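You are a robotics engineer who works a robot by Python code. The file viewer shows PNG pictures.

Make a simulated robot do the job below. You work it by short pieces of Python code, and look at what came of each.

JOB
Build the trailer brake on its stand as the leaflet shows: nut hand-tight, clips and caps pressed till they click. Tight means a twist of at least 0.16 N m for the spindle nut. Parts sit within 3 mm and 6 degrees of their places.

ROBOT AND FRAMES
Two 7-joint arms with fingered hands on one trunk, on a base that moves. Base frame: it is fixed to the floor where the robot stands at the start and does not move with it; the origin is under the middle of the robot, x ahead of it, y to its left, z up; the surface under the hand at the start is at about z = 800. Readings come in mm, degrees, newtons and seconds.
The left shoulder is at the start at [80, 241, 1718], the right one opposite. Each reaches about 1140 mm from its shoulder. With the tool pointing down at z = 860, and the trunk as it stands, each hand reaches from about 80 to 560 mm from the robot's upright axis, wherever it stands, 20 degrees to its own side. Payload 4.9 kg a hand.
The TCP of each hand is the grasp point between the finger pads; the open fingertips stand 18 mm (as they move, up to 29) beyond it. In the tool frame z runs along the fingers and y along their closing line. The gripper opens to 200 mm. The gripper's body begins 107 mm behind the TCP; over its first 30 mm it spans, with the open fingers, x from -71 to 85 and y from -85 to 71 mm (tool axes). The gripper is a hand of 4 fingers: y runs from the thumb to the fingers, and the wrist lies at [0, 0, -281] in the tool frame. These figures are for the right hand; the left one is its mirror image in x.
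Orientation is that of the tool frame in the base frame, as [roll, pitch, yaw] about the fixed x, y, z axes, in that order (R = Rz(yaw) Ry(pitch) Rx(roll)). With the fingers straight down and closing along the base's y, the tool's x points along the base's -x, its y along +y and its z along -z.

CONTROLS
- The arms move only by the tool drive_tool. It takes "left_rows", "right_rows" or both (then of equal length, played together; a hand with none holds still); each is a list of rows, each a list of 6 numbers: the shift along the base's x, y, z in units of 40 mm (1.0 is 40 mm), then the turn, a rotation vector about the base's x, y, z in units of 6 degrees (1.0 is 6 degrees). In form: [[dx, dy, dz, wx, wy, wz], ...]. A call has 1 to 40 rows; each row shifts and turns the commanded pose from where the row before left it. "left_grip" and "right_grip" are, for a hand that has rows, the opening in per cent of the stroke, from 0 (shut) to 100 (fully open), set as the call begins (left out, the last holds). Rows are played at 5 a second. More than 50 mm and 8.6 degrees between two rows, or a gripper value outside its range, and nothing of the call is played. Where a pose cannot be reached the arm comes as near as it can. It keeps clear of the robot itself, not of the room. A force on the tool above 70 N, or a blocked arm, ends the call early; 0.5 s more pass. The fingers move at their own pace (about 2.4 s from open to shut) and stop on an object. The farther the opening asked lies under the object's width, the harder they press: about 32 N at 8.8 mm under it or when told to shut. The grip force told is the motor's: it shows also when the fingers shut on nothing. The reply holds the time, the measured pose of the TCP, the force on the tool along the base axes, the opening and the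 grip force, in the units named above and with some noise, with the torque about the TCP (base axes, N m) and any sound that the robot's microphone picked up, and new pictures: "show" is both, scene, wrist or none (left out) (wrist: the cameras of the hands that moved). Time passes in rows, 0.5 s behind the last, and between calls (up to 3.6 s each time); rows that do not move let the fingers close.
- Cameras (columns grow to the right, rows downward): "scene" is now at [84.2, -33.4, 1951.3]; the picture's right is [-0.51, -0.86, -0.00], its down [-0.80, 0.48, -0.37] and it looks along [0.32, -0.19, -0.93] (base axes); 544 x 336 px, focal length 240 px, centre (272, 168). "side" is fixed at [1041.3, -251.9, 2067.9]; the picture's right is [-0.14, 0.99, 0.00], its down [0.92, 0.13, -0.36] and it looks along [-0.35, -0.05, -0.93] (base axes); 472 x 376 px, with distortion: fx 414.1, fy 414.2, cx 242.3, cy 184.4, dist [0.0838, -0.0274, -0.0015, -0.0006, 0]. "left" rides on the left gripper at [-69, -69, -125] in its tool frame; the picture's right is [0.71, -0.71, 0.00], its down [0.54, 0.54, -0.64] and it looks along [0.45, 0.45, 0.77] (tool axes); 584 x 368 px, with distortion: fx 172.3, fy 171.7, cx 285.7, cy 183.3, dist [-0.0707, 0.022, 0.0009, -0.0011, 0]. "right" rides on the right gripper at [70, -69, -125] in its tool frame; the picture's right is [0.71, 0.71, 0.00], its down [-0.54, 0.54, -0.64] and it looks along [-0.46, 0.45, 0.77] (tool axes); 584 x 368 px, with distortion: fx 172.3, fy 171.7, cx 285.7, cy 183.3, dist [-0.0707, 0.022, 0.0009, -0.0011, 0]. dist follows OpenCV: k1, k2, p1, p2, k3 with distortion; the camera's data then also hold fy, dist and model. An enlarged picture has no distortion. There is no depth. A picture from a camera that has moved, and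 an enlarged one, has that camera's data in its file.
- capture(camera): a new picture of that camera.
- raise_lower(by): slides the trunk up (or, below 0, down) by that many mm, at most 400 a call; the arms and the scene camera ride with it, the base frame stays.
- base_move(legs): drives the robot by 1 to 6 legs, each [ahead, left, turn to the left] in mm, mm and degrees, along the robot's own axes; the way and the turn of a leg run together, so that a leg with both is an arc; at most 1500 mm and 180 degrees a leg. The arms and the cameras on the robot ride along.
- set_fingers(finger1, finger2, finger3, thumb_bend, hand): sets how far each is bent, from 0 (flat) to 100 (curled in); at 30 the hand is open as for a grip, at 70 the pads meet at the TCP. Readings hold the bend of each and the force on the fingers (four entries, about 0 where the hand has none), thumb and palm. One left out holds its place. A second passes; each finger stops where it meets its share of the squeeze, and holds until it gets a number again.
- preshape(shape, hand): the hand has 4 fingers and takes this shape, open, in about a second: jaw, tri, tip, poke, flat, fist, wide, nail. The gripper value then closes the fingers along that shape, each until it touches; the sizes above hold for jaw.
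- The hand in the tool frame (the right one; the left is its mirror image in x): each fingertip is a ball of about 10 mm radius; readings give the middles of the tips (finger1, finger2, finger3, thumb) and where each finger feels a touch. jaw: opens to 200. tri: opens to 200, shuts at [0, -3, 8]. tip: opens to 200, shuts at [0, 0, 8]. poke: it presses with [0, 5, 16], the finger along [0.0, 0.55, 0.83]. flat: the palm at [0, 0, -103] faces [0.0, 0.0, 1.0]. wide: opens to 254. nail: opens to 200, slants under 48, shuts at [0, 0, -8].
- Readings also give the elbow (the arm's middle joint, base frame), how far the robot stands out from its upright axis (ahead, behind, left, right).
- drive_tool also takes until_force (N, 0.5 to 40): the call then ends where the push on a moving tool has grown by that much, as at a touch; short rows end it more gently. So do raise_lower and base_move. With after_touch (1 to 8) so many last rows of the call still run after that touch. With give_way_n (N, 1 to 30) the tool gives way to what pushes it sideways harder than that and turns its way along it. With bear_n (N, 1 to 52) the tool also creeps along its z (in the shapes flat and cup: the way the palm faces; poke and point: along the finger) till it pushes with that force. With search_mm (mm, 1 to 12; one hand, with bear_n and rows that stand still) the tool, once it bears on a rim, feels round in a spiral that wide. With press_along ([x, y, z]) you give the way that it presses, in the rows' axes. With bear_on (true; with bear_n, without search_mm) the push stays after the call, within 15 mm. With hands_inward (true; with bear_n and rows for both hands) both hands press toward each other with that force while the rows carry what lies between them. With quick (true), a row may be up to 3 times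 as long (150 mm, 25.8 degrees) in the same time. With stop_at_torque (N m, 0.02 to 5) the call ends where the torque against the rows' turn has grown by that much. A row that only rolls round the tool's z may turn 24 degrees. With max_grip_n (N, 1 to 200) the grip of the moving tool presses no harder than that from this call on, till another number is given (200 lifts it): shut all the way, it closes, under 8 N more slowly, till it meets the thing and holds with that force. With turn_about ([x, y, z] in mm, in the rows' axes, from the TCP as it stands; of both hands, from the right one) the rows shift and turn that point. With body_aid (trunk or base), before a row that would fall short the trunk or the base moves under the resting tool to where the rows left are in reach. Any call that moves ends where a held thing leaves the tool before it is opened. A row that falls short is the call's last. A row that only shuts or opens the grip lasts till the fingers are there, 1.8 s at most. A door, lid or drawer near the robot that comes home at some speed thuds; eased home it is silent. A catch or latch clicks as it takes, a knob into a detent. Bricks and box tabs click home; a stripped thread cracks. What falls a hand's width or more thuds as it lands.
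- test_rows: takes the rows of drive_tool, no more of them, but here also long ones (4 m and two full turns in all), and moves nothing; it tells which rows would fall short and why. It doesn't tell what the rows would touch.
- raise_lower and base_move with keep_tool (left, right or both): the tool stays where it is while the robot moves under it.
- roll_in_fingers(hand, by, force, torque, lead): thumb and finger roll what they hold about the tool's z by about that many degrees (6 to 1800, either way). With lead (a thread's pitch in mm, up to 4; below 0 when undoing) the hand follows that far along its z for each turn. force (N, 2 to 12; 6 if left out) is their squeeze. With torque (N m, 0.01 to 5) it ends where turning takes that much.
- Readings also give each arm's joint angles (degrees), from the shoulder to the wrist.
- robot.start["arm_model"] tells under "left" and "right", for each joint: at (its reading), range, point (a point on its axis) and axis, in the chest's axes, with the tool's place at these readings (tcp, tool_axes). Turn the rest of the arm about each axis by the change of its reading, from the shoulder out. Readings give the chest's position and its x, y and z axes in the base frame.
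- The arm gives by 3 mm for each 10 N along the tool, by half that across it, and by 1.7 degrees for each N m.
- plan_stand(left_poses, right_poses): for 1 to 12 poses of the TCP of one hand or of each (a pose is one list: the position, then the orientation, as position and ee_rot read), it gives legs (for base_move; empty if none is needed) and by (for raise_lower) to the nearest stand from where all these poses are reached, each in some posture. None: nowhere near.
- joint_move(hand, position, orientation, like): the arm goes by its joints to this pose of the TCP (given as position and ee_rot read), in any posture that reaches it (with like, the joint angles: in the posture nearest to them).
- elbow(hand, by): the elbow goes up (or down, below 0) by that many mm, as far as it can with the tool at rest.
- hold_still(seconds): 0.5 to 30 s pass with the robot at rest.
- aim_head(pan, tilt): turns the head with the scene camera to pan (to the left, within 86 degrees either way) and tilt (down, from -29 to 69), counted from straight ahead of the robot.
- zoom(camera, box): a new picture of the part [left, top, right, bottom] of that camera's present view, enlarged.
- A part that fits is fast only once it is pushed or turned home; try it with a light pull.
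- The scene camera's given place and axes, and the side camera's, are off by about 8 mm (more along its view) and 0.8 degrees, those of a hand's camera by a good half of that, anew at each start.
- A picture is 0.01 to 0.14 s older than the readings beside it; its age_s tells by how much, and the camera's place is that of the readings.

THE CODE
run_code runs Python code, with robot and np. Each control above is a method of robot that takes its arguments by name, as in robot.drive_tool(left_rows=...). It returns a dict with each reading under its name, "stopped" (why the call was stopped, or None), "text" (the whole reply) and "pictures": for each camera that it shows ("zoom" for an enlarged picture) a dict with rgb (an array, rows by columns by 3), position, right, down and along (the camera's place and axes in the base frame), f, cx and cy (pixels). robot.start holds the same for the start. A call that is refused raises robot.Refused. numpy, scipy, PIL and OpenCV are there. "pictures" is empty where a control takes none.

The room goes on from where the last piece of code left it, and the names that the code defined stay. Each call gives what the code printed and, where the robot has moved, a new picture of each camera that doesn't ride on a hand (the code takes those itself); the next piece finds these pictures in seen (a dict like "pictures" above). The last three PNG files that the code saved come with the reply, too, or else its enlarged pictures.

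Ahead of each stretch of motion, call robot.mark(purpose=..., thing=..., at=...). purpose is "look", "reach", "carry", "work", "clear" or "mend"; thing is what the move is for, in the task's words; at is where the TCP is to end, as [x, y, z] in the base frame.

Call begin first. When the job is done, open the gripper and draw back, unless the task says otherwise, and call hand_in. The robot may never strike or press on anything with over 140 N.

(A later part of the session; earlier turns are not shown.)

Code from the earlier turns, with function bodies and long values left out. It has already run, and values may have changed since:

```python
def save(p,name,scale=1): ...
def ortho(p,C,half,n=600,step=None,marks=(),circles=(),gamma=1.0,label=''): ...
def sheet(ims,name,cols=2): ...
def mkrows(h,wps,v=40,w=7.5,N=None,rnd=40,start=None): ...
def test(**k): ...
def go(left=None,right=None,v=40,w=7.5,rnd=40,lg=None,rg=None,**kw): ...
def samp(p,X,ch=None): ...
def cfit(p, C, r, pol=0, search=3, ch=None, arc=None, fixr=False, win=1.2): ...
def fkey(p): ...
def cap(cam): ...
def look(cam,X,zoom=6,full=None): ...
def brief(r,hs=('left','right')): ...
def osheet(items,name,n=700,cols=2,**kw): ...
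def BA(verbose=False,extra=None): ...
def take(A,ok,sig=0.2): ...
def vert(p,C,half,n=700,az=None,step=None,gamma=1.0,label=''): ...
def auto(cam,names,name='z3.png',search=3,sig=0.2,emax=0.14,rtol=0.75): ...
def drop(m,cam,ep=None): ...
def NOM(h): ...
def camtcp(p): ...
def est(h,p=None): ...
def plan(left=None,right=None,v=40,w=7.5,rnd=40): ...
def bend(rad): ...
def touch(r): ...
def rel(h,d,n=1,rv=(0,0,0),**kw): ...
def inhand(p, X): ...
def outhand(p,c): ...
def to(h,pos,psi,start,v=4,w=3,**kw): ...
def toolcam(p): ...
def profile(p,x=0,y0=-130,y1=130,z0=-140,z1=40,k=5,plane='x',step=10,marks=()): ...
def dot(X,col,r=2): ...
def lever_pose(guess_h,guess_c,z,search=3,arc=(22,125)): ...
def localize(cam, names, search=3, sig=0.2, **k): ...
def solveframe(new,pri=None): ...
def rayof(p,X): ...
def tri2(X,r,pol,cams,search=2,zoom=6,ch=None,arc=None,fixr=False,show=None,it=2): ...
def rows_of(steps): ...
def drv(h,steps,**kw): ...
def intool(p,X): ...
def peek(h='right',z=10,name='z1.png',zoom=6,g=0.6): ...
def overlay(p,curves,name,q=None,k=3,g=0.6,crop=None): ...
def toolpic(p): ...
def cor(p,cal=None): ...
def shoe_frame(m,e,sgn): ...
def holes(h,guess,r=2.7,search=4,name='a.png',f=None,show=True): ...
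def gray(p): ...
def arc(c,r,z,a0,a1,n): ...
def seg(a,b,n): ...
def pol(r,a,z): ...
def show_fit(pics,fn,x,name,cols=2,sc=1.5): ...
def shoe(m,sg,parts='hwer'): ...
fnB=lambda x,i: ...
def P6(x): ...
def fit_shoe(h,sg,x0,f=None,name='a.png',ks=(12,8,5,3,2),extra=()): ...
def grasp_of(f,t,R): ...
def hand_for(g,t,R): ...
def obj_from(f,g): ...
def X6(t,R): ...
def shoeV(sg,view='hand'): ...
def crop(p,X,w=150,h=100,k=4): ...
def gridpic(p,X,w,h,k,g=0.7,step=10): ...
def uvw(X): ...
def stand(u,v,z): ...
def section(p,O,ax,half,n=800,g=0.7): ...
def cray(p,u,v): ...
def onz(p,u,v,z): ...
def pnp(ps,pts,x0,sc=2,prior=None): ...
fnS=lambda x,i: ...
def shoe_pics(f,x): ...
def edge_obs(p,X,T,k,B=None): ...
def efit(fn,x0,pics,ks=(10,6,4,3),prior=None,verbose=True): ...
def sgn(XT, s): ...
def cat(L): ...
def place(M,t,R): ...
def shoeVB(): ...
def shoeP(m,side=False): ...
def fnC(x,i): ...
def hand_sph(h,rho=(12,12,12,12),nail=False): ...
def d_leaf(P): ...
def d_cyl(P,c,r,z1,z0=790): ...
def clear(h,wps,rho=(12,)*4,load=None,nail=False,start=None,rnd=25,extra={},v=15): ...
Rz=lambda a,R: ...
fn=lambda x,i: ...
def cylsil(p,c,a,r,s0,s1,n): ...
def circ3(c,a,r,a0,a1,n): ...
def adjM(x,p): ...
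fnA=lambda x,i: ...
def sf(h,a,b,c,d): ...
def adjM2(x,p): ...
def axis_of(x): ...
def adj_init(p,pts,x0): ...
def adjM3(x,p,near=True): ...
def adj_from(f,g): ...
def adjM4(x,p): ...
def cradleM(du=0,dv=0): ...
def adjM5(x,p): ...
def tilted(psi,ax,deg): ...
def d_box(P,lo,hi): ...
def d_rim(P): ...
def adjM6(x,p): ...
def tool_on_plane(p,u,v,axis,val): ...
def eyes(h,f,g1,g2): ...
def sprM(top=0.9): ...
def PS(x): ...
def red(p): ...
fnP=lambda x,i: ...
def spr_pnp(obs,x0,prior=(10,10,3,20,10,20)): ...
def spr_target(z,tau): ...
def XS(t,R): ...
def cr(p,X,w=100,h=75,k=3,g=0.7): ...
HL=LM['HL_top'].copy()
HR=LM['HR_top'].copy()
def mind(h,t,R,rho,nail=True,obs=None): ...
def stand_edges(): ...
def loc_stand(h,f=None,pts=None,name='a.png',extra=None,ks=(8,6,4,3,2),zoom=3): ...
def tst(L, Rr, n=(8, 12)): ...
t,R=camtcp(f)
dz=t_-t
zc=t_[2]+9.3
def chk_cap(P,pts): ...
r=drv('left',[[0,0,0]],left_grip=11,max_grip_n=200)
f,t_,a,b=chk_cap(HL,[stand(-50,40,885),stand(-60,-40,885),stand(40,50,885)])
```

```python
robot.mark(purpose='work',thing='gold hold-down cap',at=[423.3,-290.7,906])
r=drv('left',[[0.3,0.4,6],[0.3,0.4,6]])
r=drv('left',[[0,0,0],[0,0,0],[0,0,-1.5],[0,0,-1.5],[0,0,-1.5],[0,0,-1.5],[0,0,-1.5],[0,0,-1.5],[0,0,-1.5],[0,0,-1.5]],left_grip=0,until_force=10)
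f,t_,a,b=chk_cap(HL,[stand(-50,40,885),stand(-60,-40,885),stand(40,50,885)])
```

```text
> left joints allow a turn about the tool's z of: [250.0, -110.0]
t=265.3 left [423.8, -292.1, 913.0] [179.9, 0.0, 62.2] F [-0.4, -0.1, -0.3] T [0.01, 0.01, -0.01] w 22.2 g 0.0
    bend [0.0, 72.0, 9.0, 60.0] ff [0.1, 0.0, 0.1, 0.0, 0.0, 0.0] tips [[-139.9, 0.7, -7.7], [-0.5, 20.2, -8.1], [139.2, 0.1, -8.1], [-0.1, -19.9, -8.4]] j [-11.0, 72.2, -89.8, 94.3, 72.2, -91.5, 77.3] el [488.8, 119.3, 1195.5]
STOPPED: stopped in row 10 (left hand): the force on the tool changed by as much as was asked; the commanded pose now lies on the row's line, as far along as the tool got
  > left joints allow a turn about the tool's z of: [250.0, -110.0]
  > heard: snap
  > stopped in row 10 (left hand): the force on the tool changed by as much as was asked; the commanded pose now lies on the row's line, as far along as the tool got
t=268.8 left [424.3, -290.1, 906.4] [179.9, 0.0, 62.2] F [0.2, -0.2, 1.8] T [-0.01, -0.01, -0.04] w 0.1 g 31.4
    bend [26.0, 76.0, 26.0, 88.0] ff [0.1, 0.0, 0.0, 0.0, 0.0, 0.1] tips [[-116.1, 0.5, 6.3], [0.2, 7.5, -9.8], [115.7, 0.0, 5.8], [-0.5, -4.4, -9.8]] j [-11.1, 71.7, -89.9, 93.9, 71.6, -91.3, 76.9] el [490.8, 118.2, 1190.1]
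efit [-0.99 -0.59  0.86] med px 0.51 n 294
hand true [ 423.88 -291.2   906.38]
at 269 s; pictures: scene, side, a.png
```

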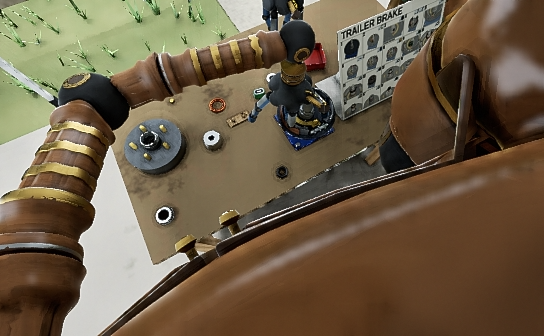

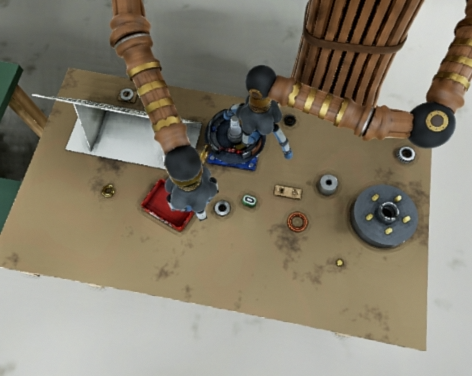

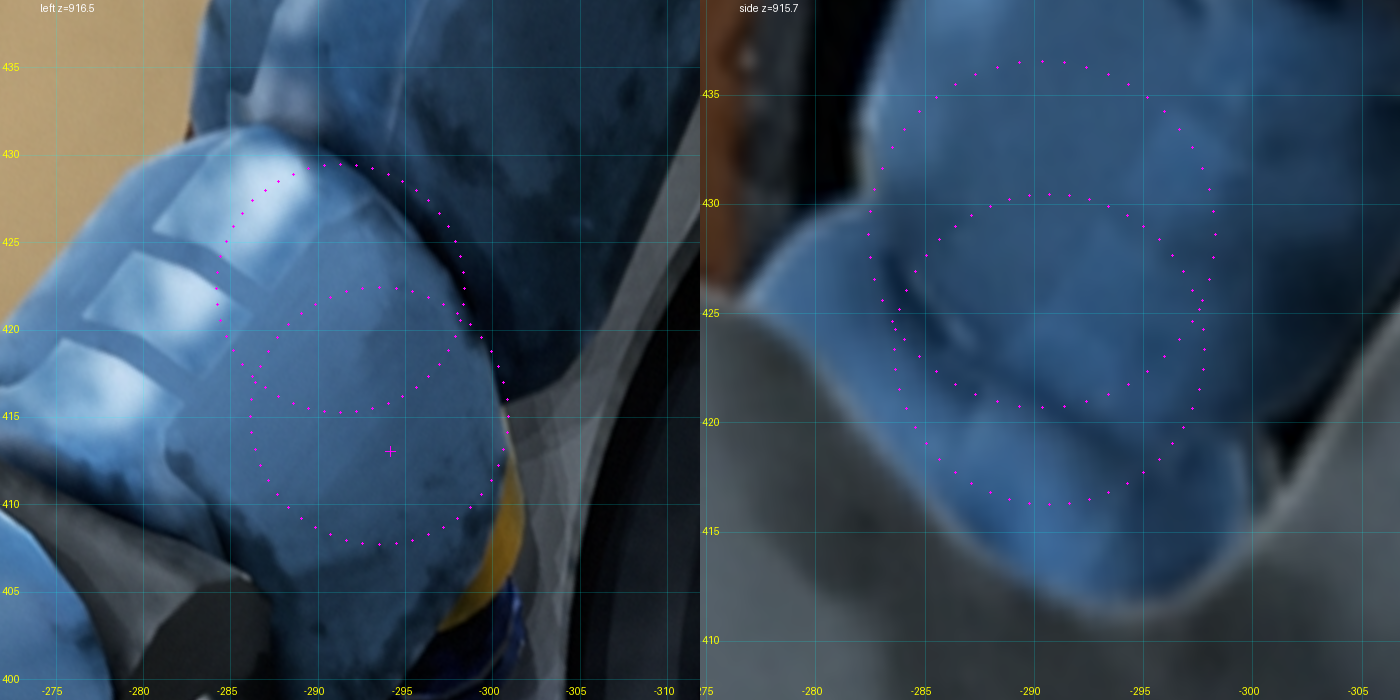

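```python
b=look('side',[767.5,11,810.7],6)
C,rr,e=cfit(b,[767.5,11,810.7],7.1,-1,search=3); print(C,rr,e)
sheet([ortho(b,C,20,600,circles=[(C,7.1),(C-[0,0,10],8)])],'b.png',1)
GC=C.copy()
WP=[([423.9,-291,950],62),([470,-180,960],63),([720,-30,930],65),([GC[0],GC[1],880],65),([GC[0],GC[1],815],65)]
test(left=WP)
clear('left',WP,rho=(146,23,146,23),nail=True,extra={'drum':lambda P:d_cyl(P,np.array([606,130.]),102,885,800),'seal':lambda P:d_cyl(P,np.array([658,-128.]),31,810,800)})
```

```text
[768.41  10.58 810.7 ] 7.6531460236188025 0.12390652564320483
17 rows: every row is in reach
left fingertips at the last pose, as now bent (base frame): [[720.0, -95.0, 808.0], [775.0, 8.0, 824.0], [817.0, 116.0, 808.0], [764.0, 13.0, 824.0]]
('hand', 'leaf') 82.2 tcp [ 424. -291.  907.] pt [-146.    0.  -13.]
('hand', 'spindle') 7.8 tcp [ 424. -291.  907.] pt [-82.   0. -79.]
('hand', 'shoes') 2.0 tcp [ 424. -291.  907.] pt [  0. -23.  -8.]
('hand', 'pins') 12.7 tcp [ 424. -291.  907.] pt [  0. -23.  -8.]
('hand', 'drum') 12.0 tcp [768.  11. 828.] pt [  0. -77. -52.]
('hand', 'seal') 14.5 tcp [768.  11. 815.] pt [-146.    0.  -13.]
at 269 s; pictures: scene, side, b.png
```

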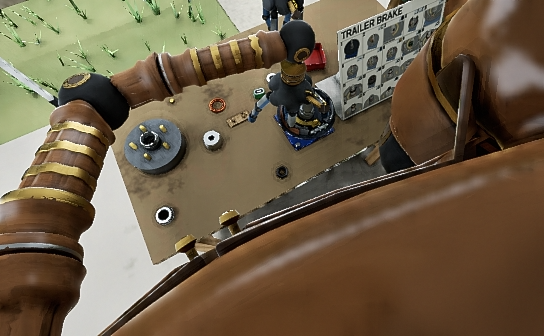

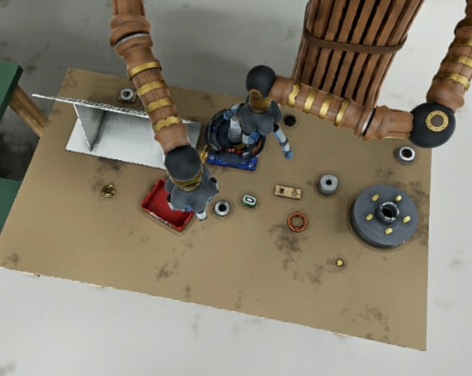

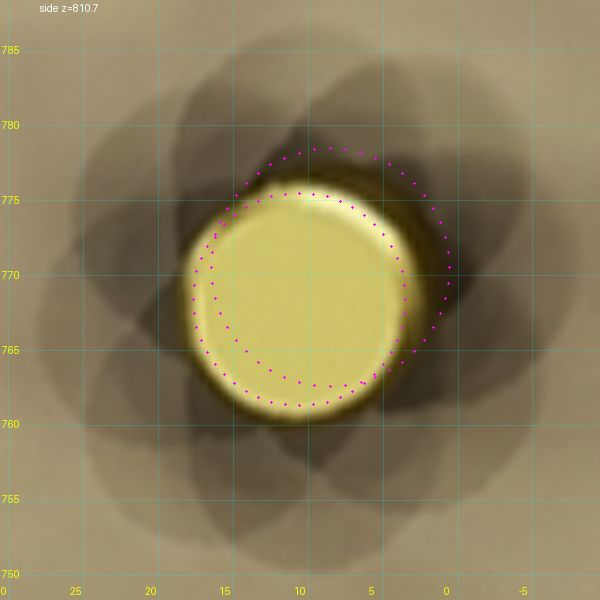

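```python
robot.mark(purpose='reach',thing='second gold hold-down cap',at=[768.2,10.7,802])
GC=np.array([768.2,10.7,810.7])
WP=[([423.9,-291,950],62),([470,-180,960],63),([720,-30,930],65),([GC[0],GC[1],880],65),([GC[0],GC[1],812],65)]
r=go(left=WP,v=38,rnd=30,lg=14)
f=cap('left'); t,R=camtcp(f); print('left',t)
a=look('left',GC,6,f)
C,rr,e=cfit(a,GC,7.0,-1,search=4); print(C,rr,e,'off',C-t, R.inv().apply(C-t))
sheet([cr(a,GC,120,90,3),cr(look('side',HL,6),HL,120,90,3),cr(look('scene',HL,6),HL,120,90,3)],'a.png')
```

```text
> left joints allow a turn about the tool's z of: [200.0, -150.0]
t=272.7 left [767.2, 9.1, 813.4] [-179.9, 0.0, 65.1] F [1.2, -0.1, -0.2] T [0.02, 0.04, 0.0] w 28.9 g 0.1
    bend [0.0, 70.0, 0.0, 59.0] ff [0.0, 0.0, 0.0, 0.0, 0.0, 0.1] tips [[-145.9, -0.1, -12.8], [0.2, 23.8, -7.7], [145.5, 0.1, -12.8], [-0.3, -23.9, -8.9]] j [15.6, 69.5, -92.0, 67.4, 71.6, -80.5, 28.8] el [493.2, 315.4, 1177.9]
left [766.65   9.02 813.22]
[766.37   9.89 810.7 ] 7.01612894152902 0.03890631000983502 off [-0.28  0.87 -2.52] [ 0.68 -0.62  2.52]
at 273 s; pictures: scene, side, a.png
```

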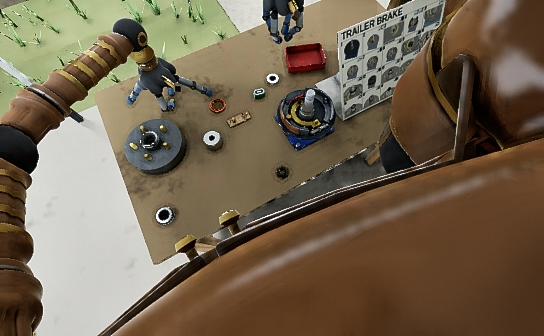

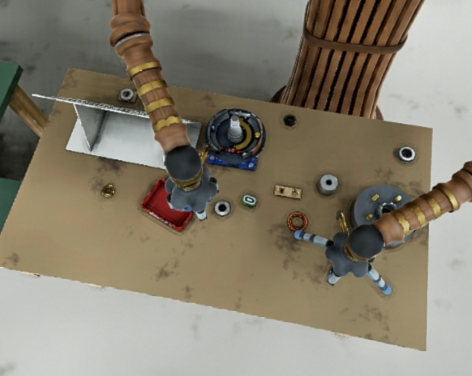

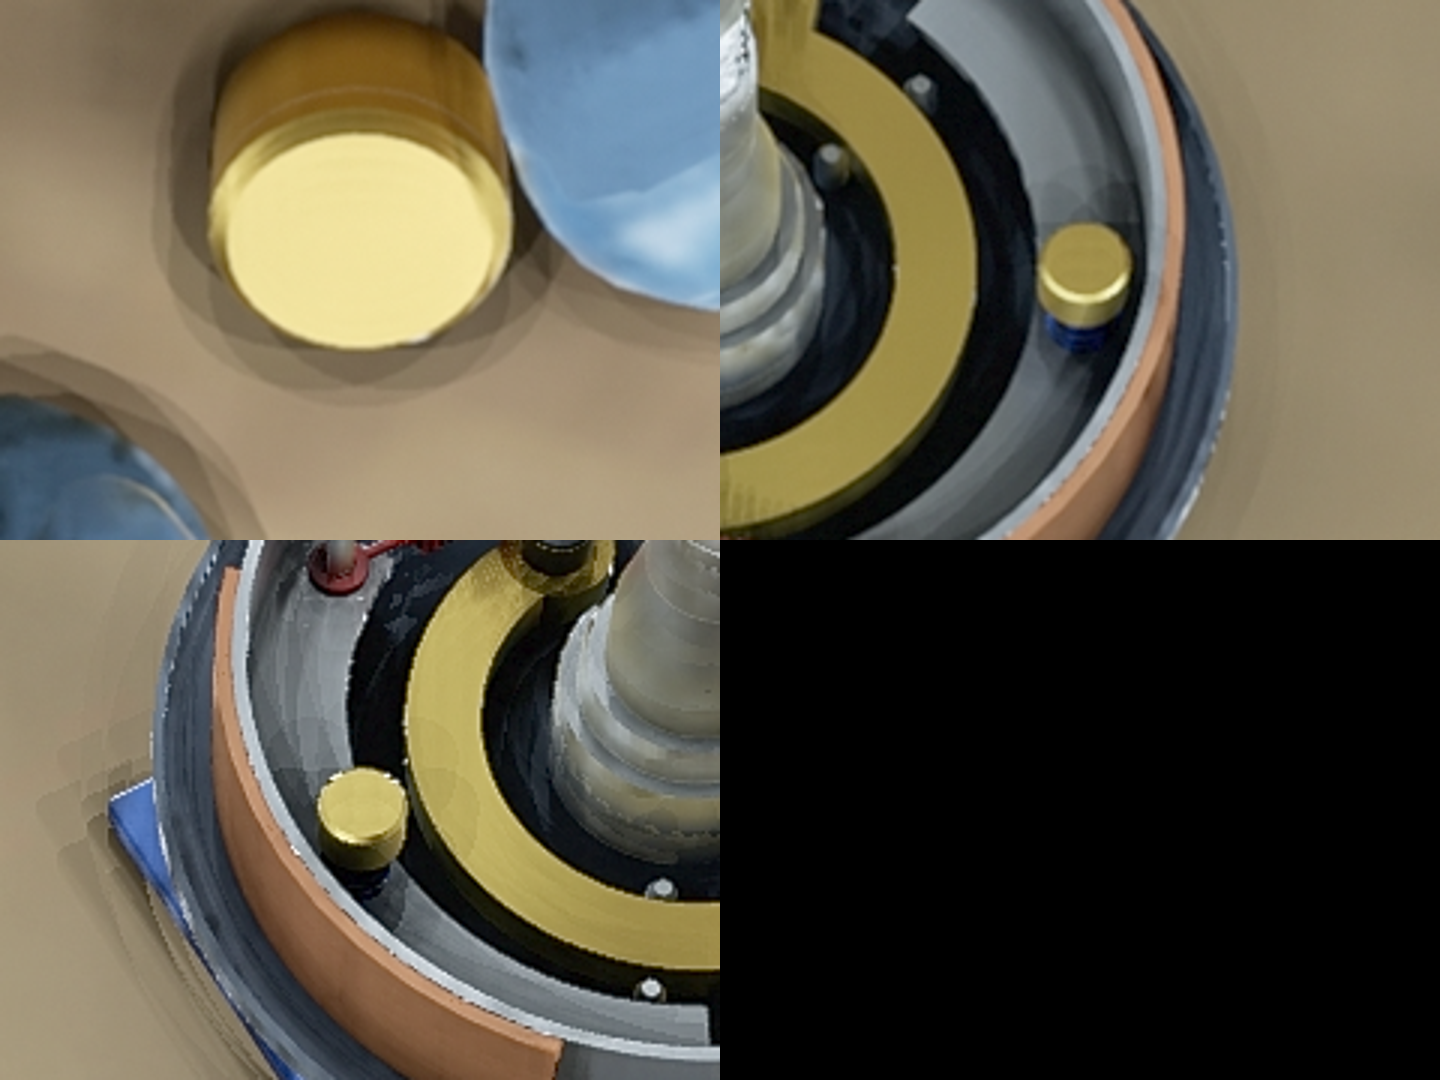

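```python
r=drv('left',[[-0.1,0.4,-3.5],[-0.1,0.4,-3.5],[0,0,-2]])
r=drv('left',[[0,0,-0.5],[0,0,0],[0,0,0],[0,0,0],[0,0,0],[0,0,0]],bear_n=2.5)
f=cap('left'); t,R=camtcp(f); print('left',t, r.get('left_mean force'))
a=look('left',GC,6,f)
C,rr,e=cfit(a,[t[0],t[1],t[2]+9.3],7.0,-1,search=3); print(C,rr,e, R.inv().apply(C-t))
```

```text
> left joints allow a turn about the tool's z of: [200.0, -150.0]
t=273.8 left [768.6, 10.0, 803.1] [180.0, 0.0, 65.1] F [0.0, 0.2, 0.7] T [0.02, 0.01, -0.03] w 28.9 g 0.0
    bend [0.0, 70.0, 0.0, 59.0] ff [0.1, 0.1, 0.0, 0.0, 0.0, 0.0] tips [[-145.9, -0.1, -12.8], [0.2, 23.8, -7.7], [145.5, 0.1, -12.8], [-0.3, -23.9, -8.9]] j [15.4, 68.8, -92.1, 66.7, 71.0, -79.9, 28.4] el [491.8, 310.9, 1173.3]
  > left joints allow a turn about the tool's z of: [200.0, -150.0]
t=275.3 left [768.0, 10.5, 801.2] [180.0, 0.0, 65.1] F [-0.4, -0.6, 3.6] T [0.02, 0.0, 0.05] w 27.2 g 0.0
    bend [0.0, 71.0, 0.0, 60.0] ff [0.0, 1.7, 0.1, 0.1, 1.8, 0.0] tips [[-145.9, -0.1, -12.8], [-0.5, 22.7, -7.9], [145.5, 0.1, -12.8], [0.3, -23.8, -8.6]] j [15.4, 68.6, -92.0, 66.4, 70.9, -79.7, 28.3] el [496.2, 314.3, 1170.1]
left_touch: [-, [-0.1, 22.5, 1.9], -, [0.4, -22.9, 1.2]]
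left [767.89  11.2  801.4 ] [-0.15, 0.19, 2.22]
[767.02  10.86 810.7 ] 7.021389321021868 0.059272780410528136 [-0.66 -0.64 -9.3 ]
at 275 s; pictures: scene, side, 1417_zoom.png
```

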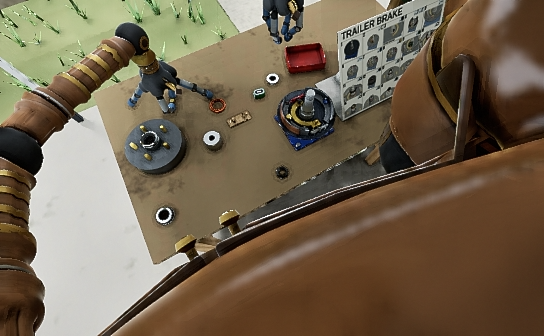

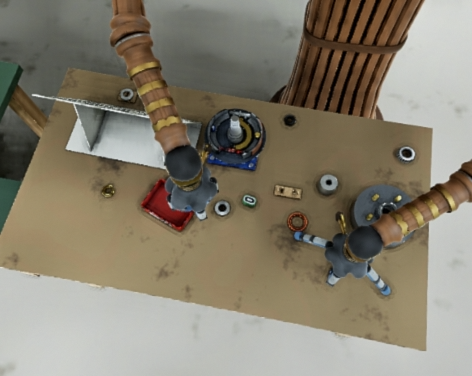

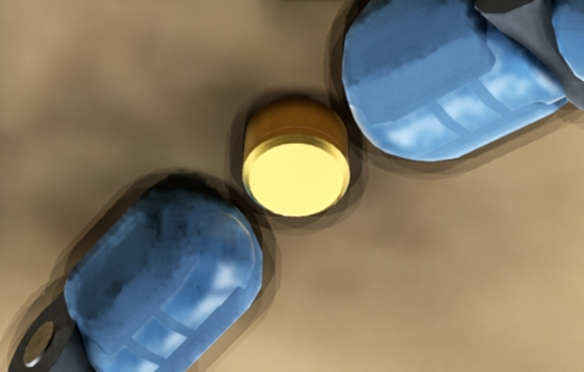

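```python
r=drv('left',[[0,0,0]]*5,left_grip=0,max_grip_n=5,bear_n=3)
st=est('left')
st2=(st[0]+[0,0,33],st[1])
WP=[([755,0,890],65),([520,-270,1015],65),([430,-420,1015],65),([417.5,-434.2,985],65),([417.5,-434.2,915],65.5)]
clear('left',WP,rho=(122,16,122,16),nail=True,start=st2,rnd=30,extra={'drum':lambda P:d_cyl(P,np.array([606,130.]),102,885,800),'seal':lambda P:d_cyl(P,np.array([658,-128.]),31,810,800)})
rows=rows_of([[0,0,5],[0,0,8],[0,0,8],[0,0,12]])+mkrows('left',WP,v=34,rnd=30,start=st2)
print(len(rows),robot.test_rows(left_rows=rows)['text'])
```

```text
> left joints allow a turn about the tool's z of: [200.0, -150.0]
t=276.8 left [768.0, 10.8, 802.8] [180.0, 0.0, 65.1] F [-0.2, -0.3, 4.5] T [-0.05, 0.02, -0.05] w 13.7 g 5.2
    bend [12.0, 73.0, 11.0, 62.0] ff [2.5, 3.7, 1.9, 0.0, 3.8, 0.1] tips [[-135.9, -0.2, -6.2], [-0.1, 16.8, -9.0], [136.9, -0.2, -5.8], [-0.3, -15.7, -9.9]] j [15.5, 68.6, -92.0, 66.6, 70.8, -79.8, 28.4] el [492.8, 310.6, 1171.0]
left_touch: [[-136.2, 0.3, 2.5], [-0.2, 7.9, -7.3], [137.0, -0.2, 2.0], [0.0, -7.9, -8.2]]
('hand', 'leaf') 20.4 tcp [ 418. -434.  958.] pt [  0.  70. -52.]
('hand', 'spindle') 7.0 tcp [ 418. -434.  915.] pt [ 79.   0. -79.]
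('hand', 'shoes') 10.4 tcp [ 418. -434.  915.] pt [ 0. 16. -8.]
('hand', 'pins') 12.1 tcp [ 418. -434.  915.] pt [122.   0.   1.]
('hand', 'drum') 17.7 tcp [767.  11. 835.] pt [  0. -70. -52.]
('hand', 'seal') 30.3 tcp [767.  11. 835.] pt [-122.    0.    1.]
28 every row is in reach
left fingertips at the last pose, as now bent (base frame): [[361.0, -558.0, 919.0], [432.0, -441.0, 922.0], [474.0, -310.0, 920.0], [403.0, -428.0, 923.0]]
at 277 s; pictures: scene, side
```

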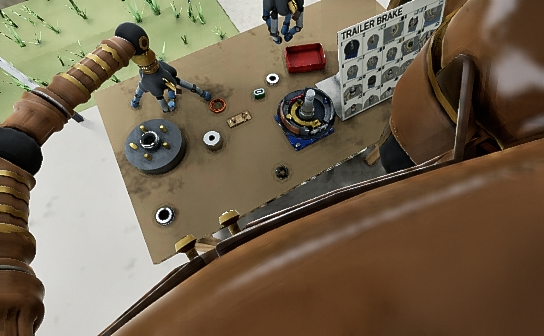

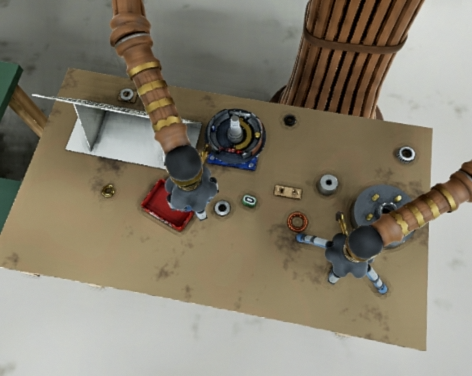

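```python
b=look('side',HR,6); c=look('scene',HR,6); b2=look('side',HL,6); c2=look('scene',HL,6)
T=np.array([423.3,-290.7,906.4])
sheet([ortho(b,HR,12,500,circles=[(HR,1.6),(HR-[0,0,7],6.5)]),ortho(c,HR,12,500,circles=[(HR,1.6),(HR-[0,0,7],6.5)]),ortho(b2,T,12,500,circles=[(T,7.1)]),ortho(c2,T,12,500,circles=[(T,7.1)])],'a.png')
```

```text
at 277 s; pictures: a.png
```

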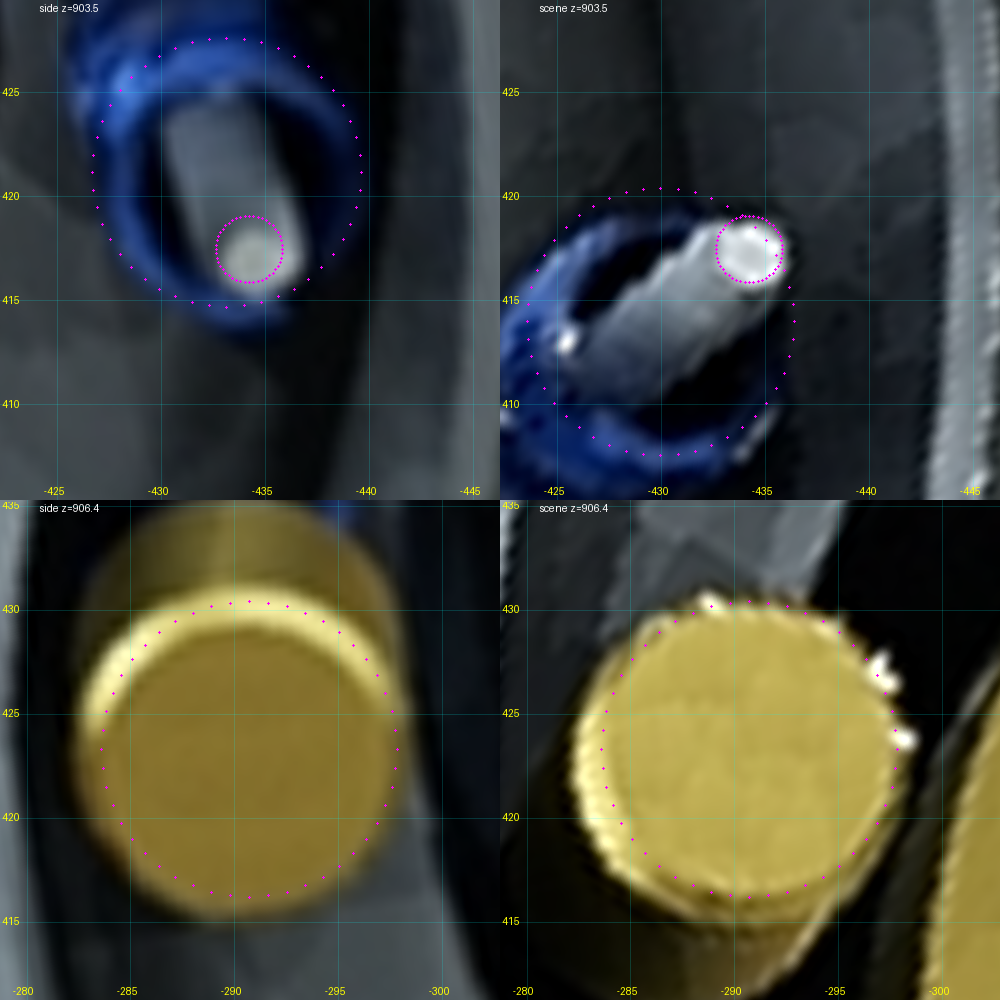

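```python
HR=np.array([417.1,-434.3,903.5])
robot.mark(purpose='carry',thing='second gold hold-down cap',at=[417.1,-434.3,902])
WP=[([755,0,890],65),([520,-270,1015],65),([430,-420,1015],65),([417.1,-434.3,985],65),([417.1,-434.3,912],65.5)]
rows=rows_of([[0,0,5],[0,0,8],[0,0,8],[0,0,12]])+mkrows('left',WP,v=32,rnd=30,start=st2)
r=brief(robot.drive_tool(left_rows=rows),['left']); touch(r)
PTS=[stand(-50,-50,885),stand(-60,40,885),stand(40,-50,885)]
f,t_,a,b=chk_cap(HR,PTS); save(f,'c.png',1.5)
```

```text
> left joints allow a turn about the tool's z of: [240.0, -100.0]
t=283.1 left [417.0, -432.9, 910.5] [-179.7, -0.2, 65.1] F [0.3, -0.1, -0.4] T [-0.01, 0.01, 0.02] w 13.6 g 4.5
    bend [22.0, 73.0, 22.0, 62.0] ff [0.0, 3.7, 0.0, 0.0, 3.7, 0.0] tips [[-121.7, 0.1, 3.2], [-0.4, 15.0, -8.8], [120.7, -0.3, 4.6], [-0.3, -15.7, -9.9]] j [-31.3, 74.3, -84.9, 66.4, 73.7, -88.5, 72.3] el [426.1, -19.4, 1217.7]
left_touch: [-, [0.2, 7.6, -8.6], -, [-0.1, -7.2, -8.1]]
efit [-0.87 -2.24  0.31] med px 0.28 n 379
hand true [ 416.35 -432.08  910.25]
at 283 s; pictures: scene, side, a.png, c.png
```

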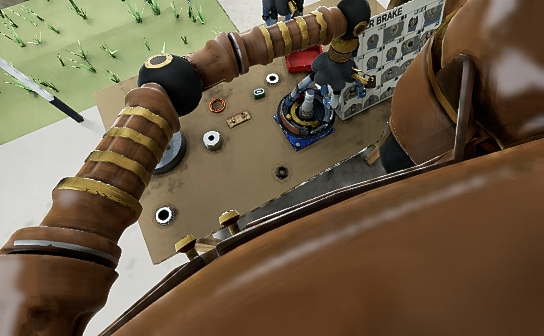

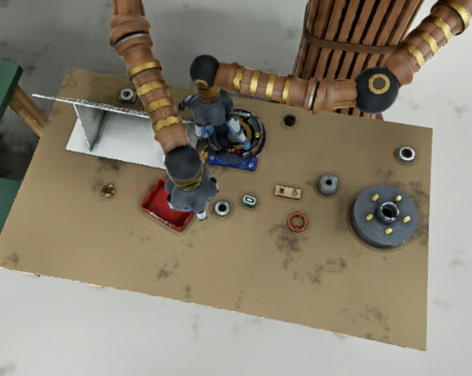

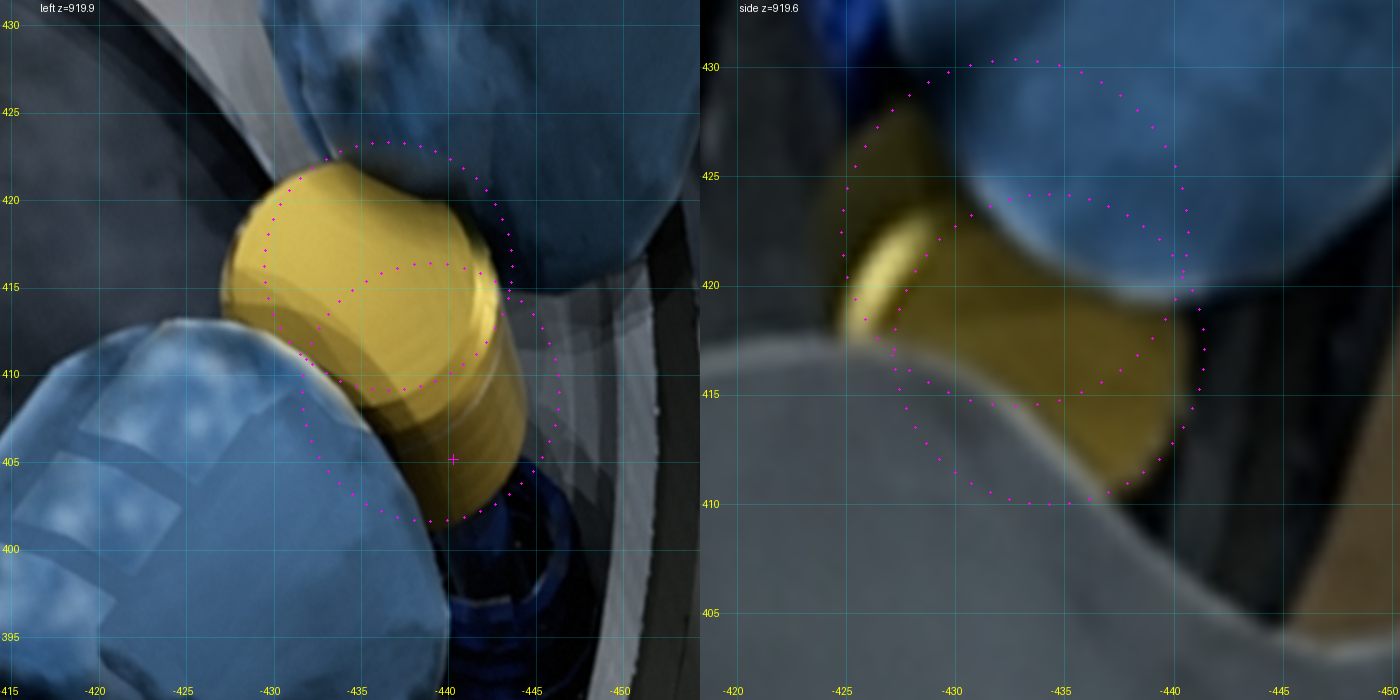

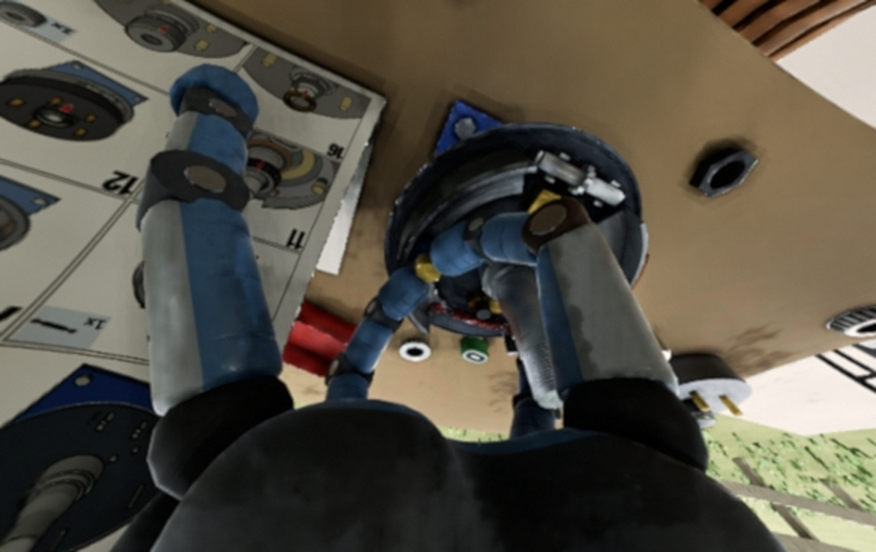

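```python
r=drv('left',[[0.5,-1.0,-2.3,0,0,0.3],[0.3,-0.6,-2.2,0,0,0.2]])
f,t_,a,b=chk_cap(HR,PTS)
```

```text
> left joints allow a turn about the tool's z of: [240.0, -100.0]
t=283.8 left [418.9, -435.9, 907.1] [-179.9, -0.2, 66.2] F [-0.3, -0.7, -0.4] T [0.0, 0.0, 0.02] w 13.6 g 5.0
    bend [22.0, 73.0, 22.0, 62.0] ff [0.0, 3.6, 0.0, 0.1, 3.6, 0.0] tips [[-121.7, 0.1, 3.2], [-0.4, 15.0, -8.8], [120.7, -0.3, 4.6], [-0.3, -15.7, -9.9]] j [-31.5, 74.1, -84.9, 65.8, 73.3, -88.1, 73.1] el [426.0, -21.3, 1213.0]
left_touch: [-, [0.0, 7.7, -7.6], -, [-0.2, -8.3, -8.3]]
efit [-1.8  -0.34  0.9 ] med px 0.32 n 374
hand true [ 418.3  -433.83  906.46]
at 284 s; pictures: scene, side, a.png
```

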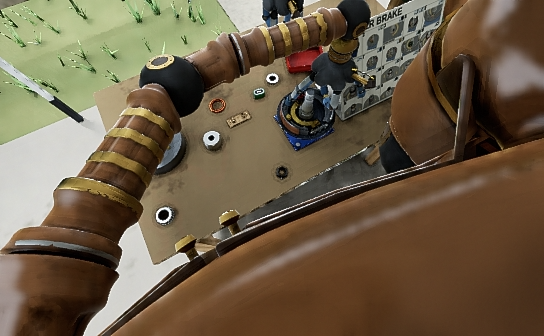

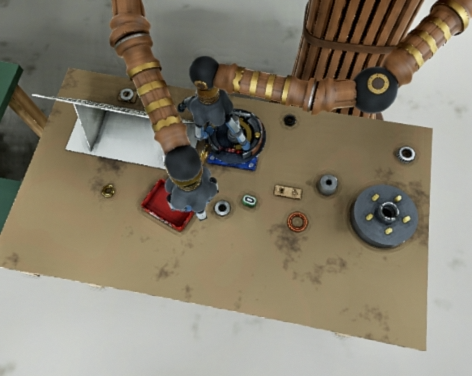

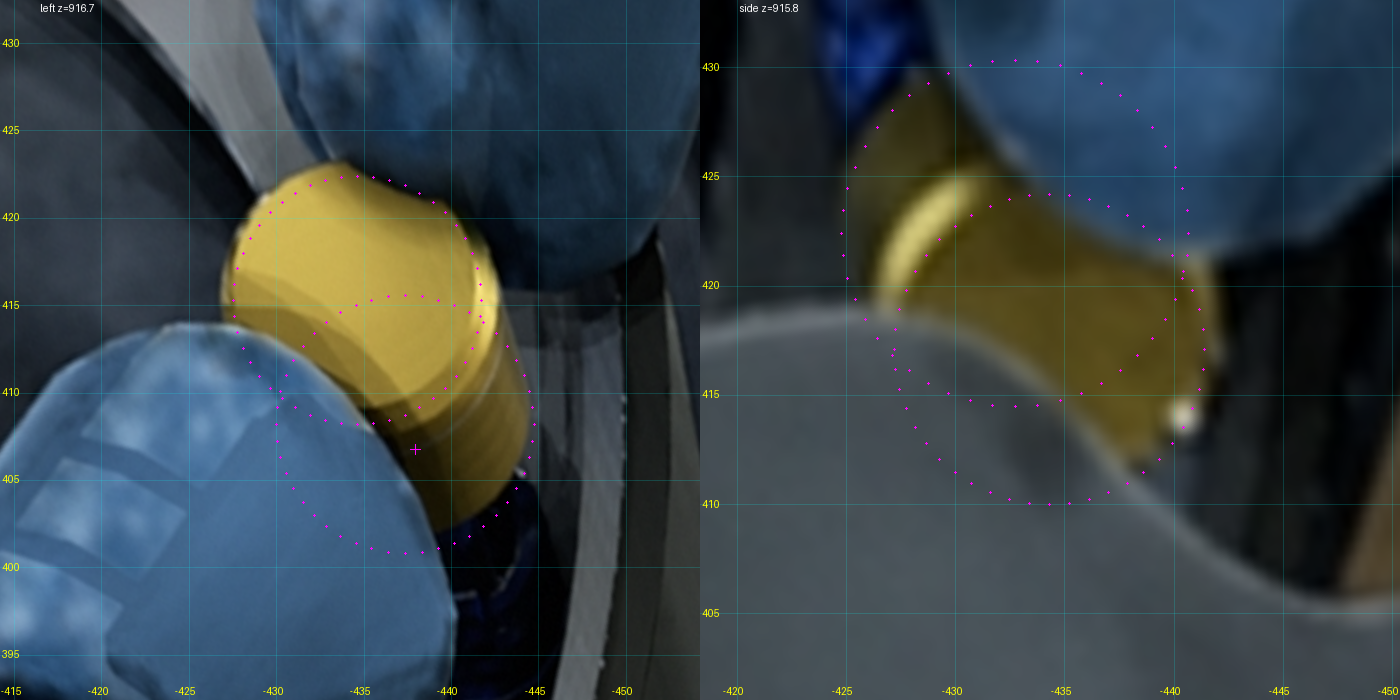

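```python
r=drv('left',[[-0.6,0,-0.5],[0,0,-1],[0,0,-1],[0,0,-0.8],[0,0,0],[0,0,0],[0,0,0]],bear_n=2.5)
print(r['left_mean force'])
f,t_,a,b=chk_cap(HR,PTS)
```

```text
> left joints allow a turn about the tool's z of: [240.0, -100.0]
t=285.4 left [417.1, -435.2, 901.4] [179.8, -0.1, 66.3] F [-0.7, 0.3, 3.4] T [-0.01, -0.03, 0.03] w 13.7 g 4.6
    bend [22.0, 73.0, 22.0, 62.0] ff [0.1, 7.5, 0.0, 0.0, 4.7, 0.0] tips [[-121.7, 0.1, 3.2], [-0.4, 15.0, -8.8], [120.7, -0.3, 4.6], [-0.5, -16.0, -8.0]] j [-31.6, 73.7, -85.0, 65.7, 72.8, -87.7, 73.0] el [426.3, -19.6, 1210.3]
left_touch: [-, [-2.5, 9.7, -5.2], -, [-0.3, -7.9, -7.6]]
[0.4, 0.55, 2.8]
efit [-0.27 -0.99  0.17] med px 0.33 n 358
hand true [ 417.89 -434.03  901.18]
at 285 s; pictures: scene, side, a.png
```

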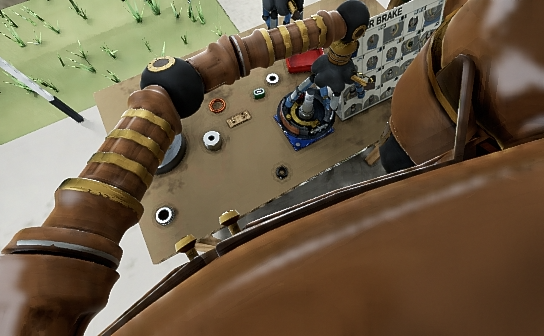

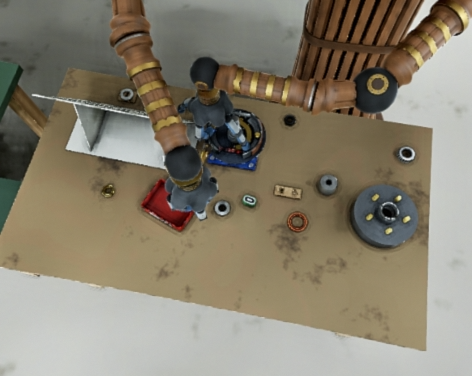

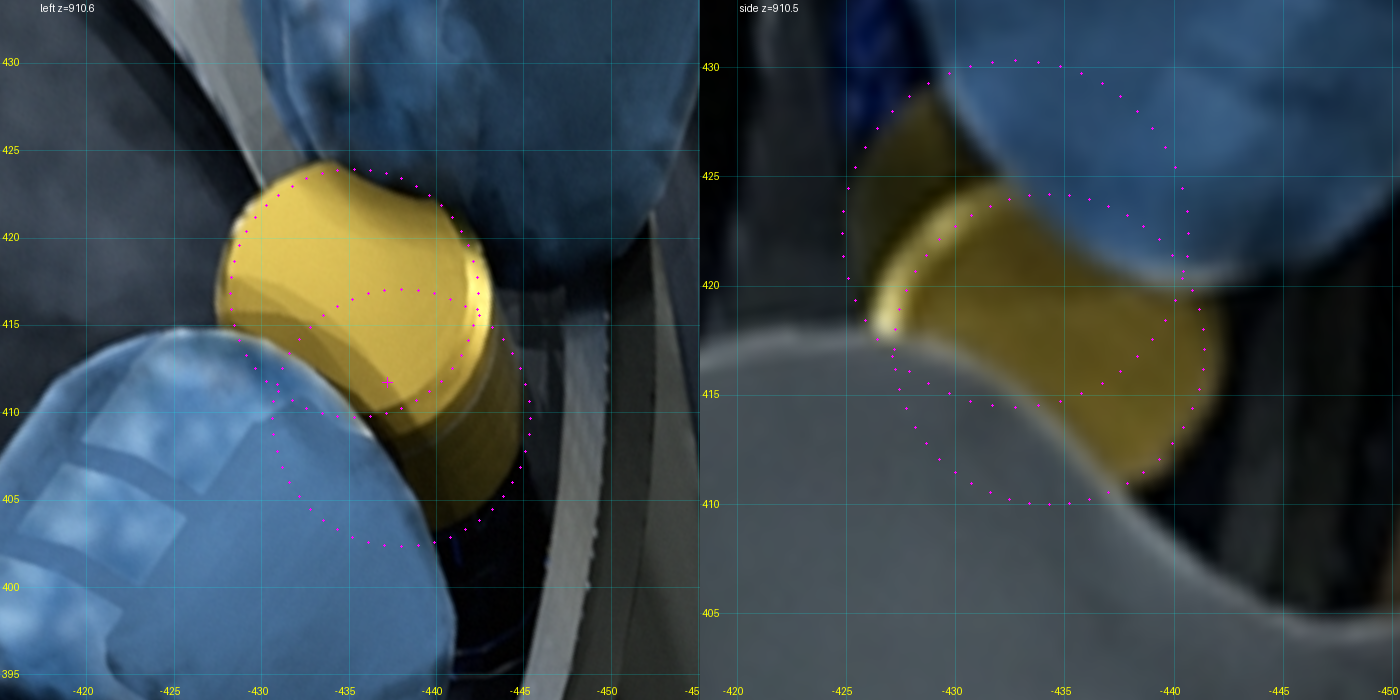

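```python
robot.mark(purpose='work',thing='second gold hold-down cap',at=[417.1,-434.3,906.5])
r=drv('left',[[0,0,0],[0,0,1],[-0.2,0,5],[-0.2,0,6]],left_grip=11,max_grip_n=200)
f=cap('left'); b=look('side',HR,6); T=np.array([HR[0],HR[1],909.3])
C,rr,e=cfit(b,T,7.1,0,search=2); print(C,rr,e)
sheet([ortho(b,T,16,600,circles=[(T,7.1)]),cr(look('left',T,6,f),T,120,90,3)],'a.png')
```

```text
> left joints allow a turn about the tool's z of: [240.0, -100.0]
t=287.3 left [417.3, -435.7, 913.5] [180.0, -0.1, 66.1] F [-0.4, -0.5, -0.1] T [0.01, 0.0, -0.02] w 22.1 g 0.0
    bend [0.0, 72.0, 0.0, 61.0] ff [0.1, 0.0, 0.1, 0.0, 0.0, 0.0] tips [[-141.3, 0.0, -8.7], [0.2, 19.4, -6.9], [141.1, -0.2, -9.1], [0.1, -20.4, -7.9]] j [-31.5, 74.2, -84.3, 66.2, 73.1, -88.8, 73.3] el [423.1, -17.4, 1216.8]
[ 417.65 -434.47  909.3 ] 7.523084965644916 0.2901236739232442
at 287 s; pictures: scene, side, a.png
```

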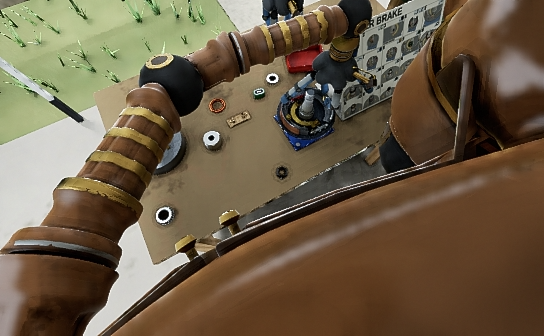

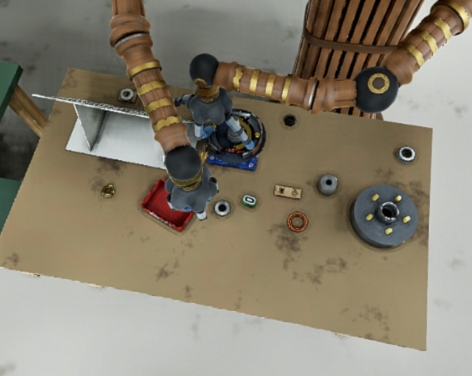

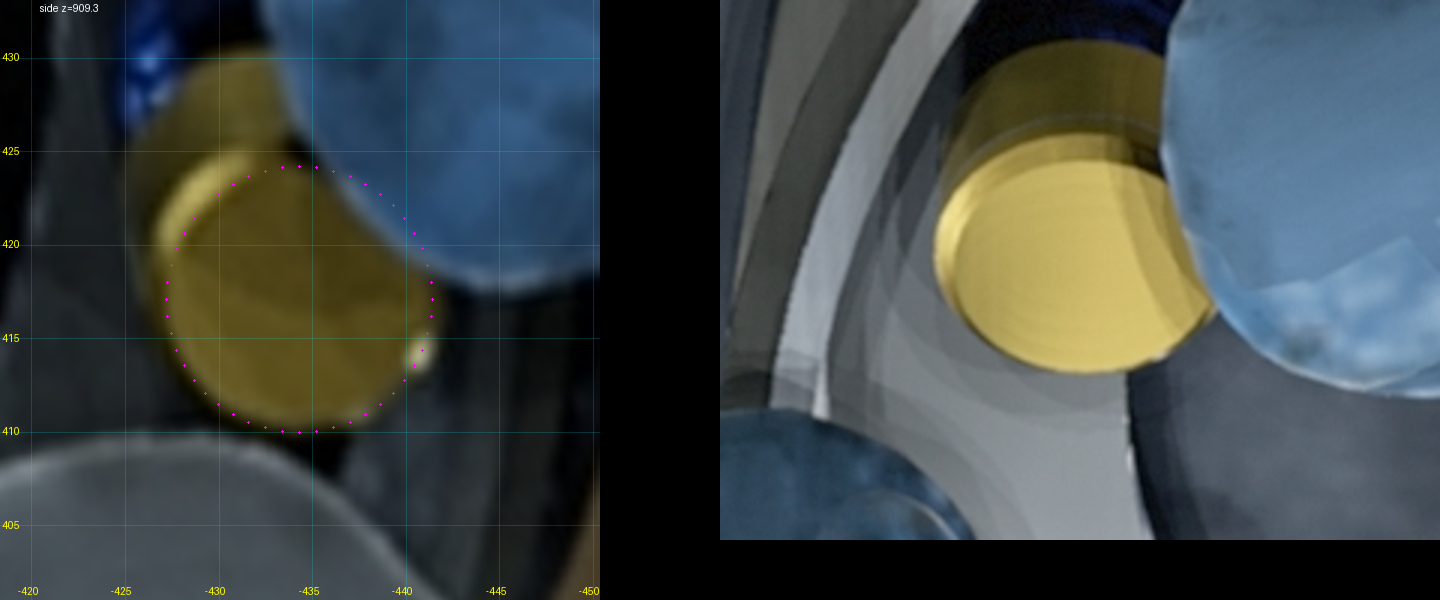

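```python
r=drv('left',[[0,0,0],[0,0,0]]+[[0,0,-1.5]]*9,left_grip=0,until_force=10)
f=cap('left'); t_,R_=loc_stand('left',f,PTS,name='b.png')
```

```text
STOPPED: stopped in row 10 (left hand): the force on the tool changed by as much as was asked; the commanded pose now lies on the row's line, as far along as the tool got
  > left joints allow a turn about the tool's z of: [240.0, -100.0]
  > heard: snap
  > stopped in row 10 (left hand): the force on the tool changed by as much as was asked; the commanded pose now lies on the row's line, as far along as the tool got
t=290.4 left [417.8, -435.1, 906.0] [179.9, -0.3, 66.3] F [0.2, 0.1, 1.6] T [0.0, -0.03, 0.02] w 0.1 g 32.2
    bend [26.0, 76.0, 26.0, 87.0] ff [0.0, 0.1, 0.1, 0.0, 0.0, 0.1] tips [[-114.6, 0.7, 7.5], [-0.3, 6.9, -8.5], [116.1, -0.4, 5.8], [-0.2, -6.4, -9.9]] j [-31.6, 73.7, -84.2, 66.0, 72.5, -88.6, 73.1] el [424.3, -18.7, 1212.0]
efit [-1.25 -0.93 -0.33] med px 0.32 n 380
hand true [ 417.43 -434.16  907.23]
at 290 s; pictures: scene, side
```

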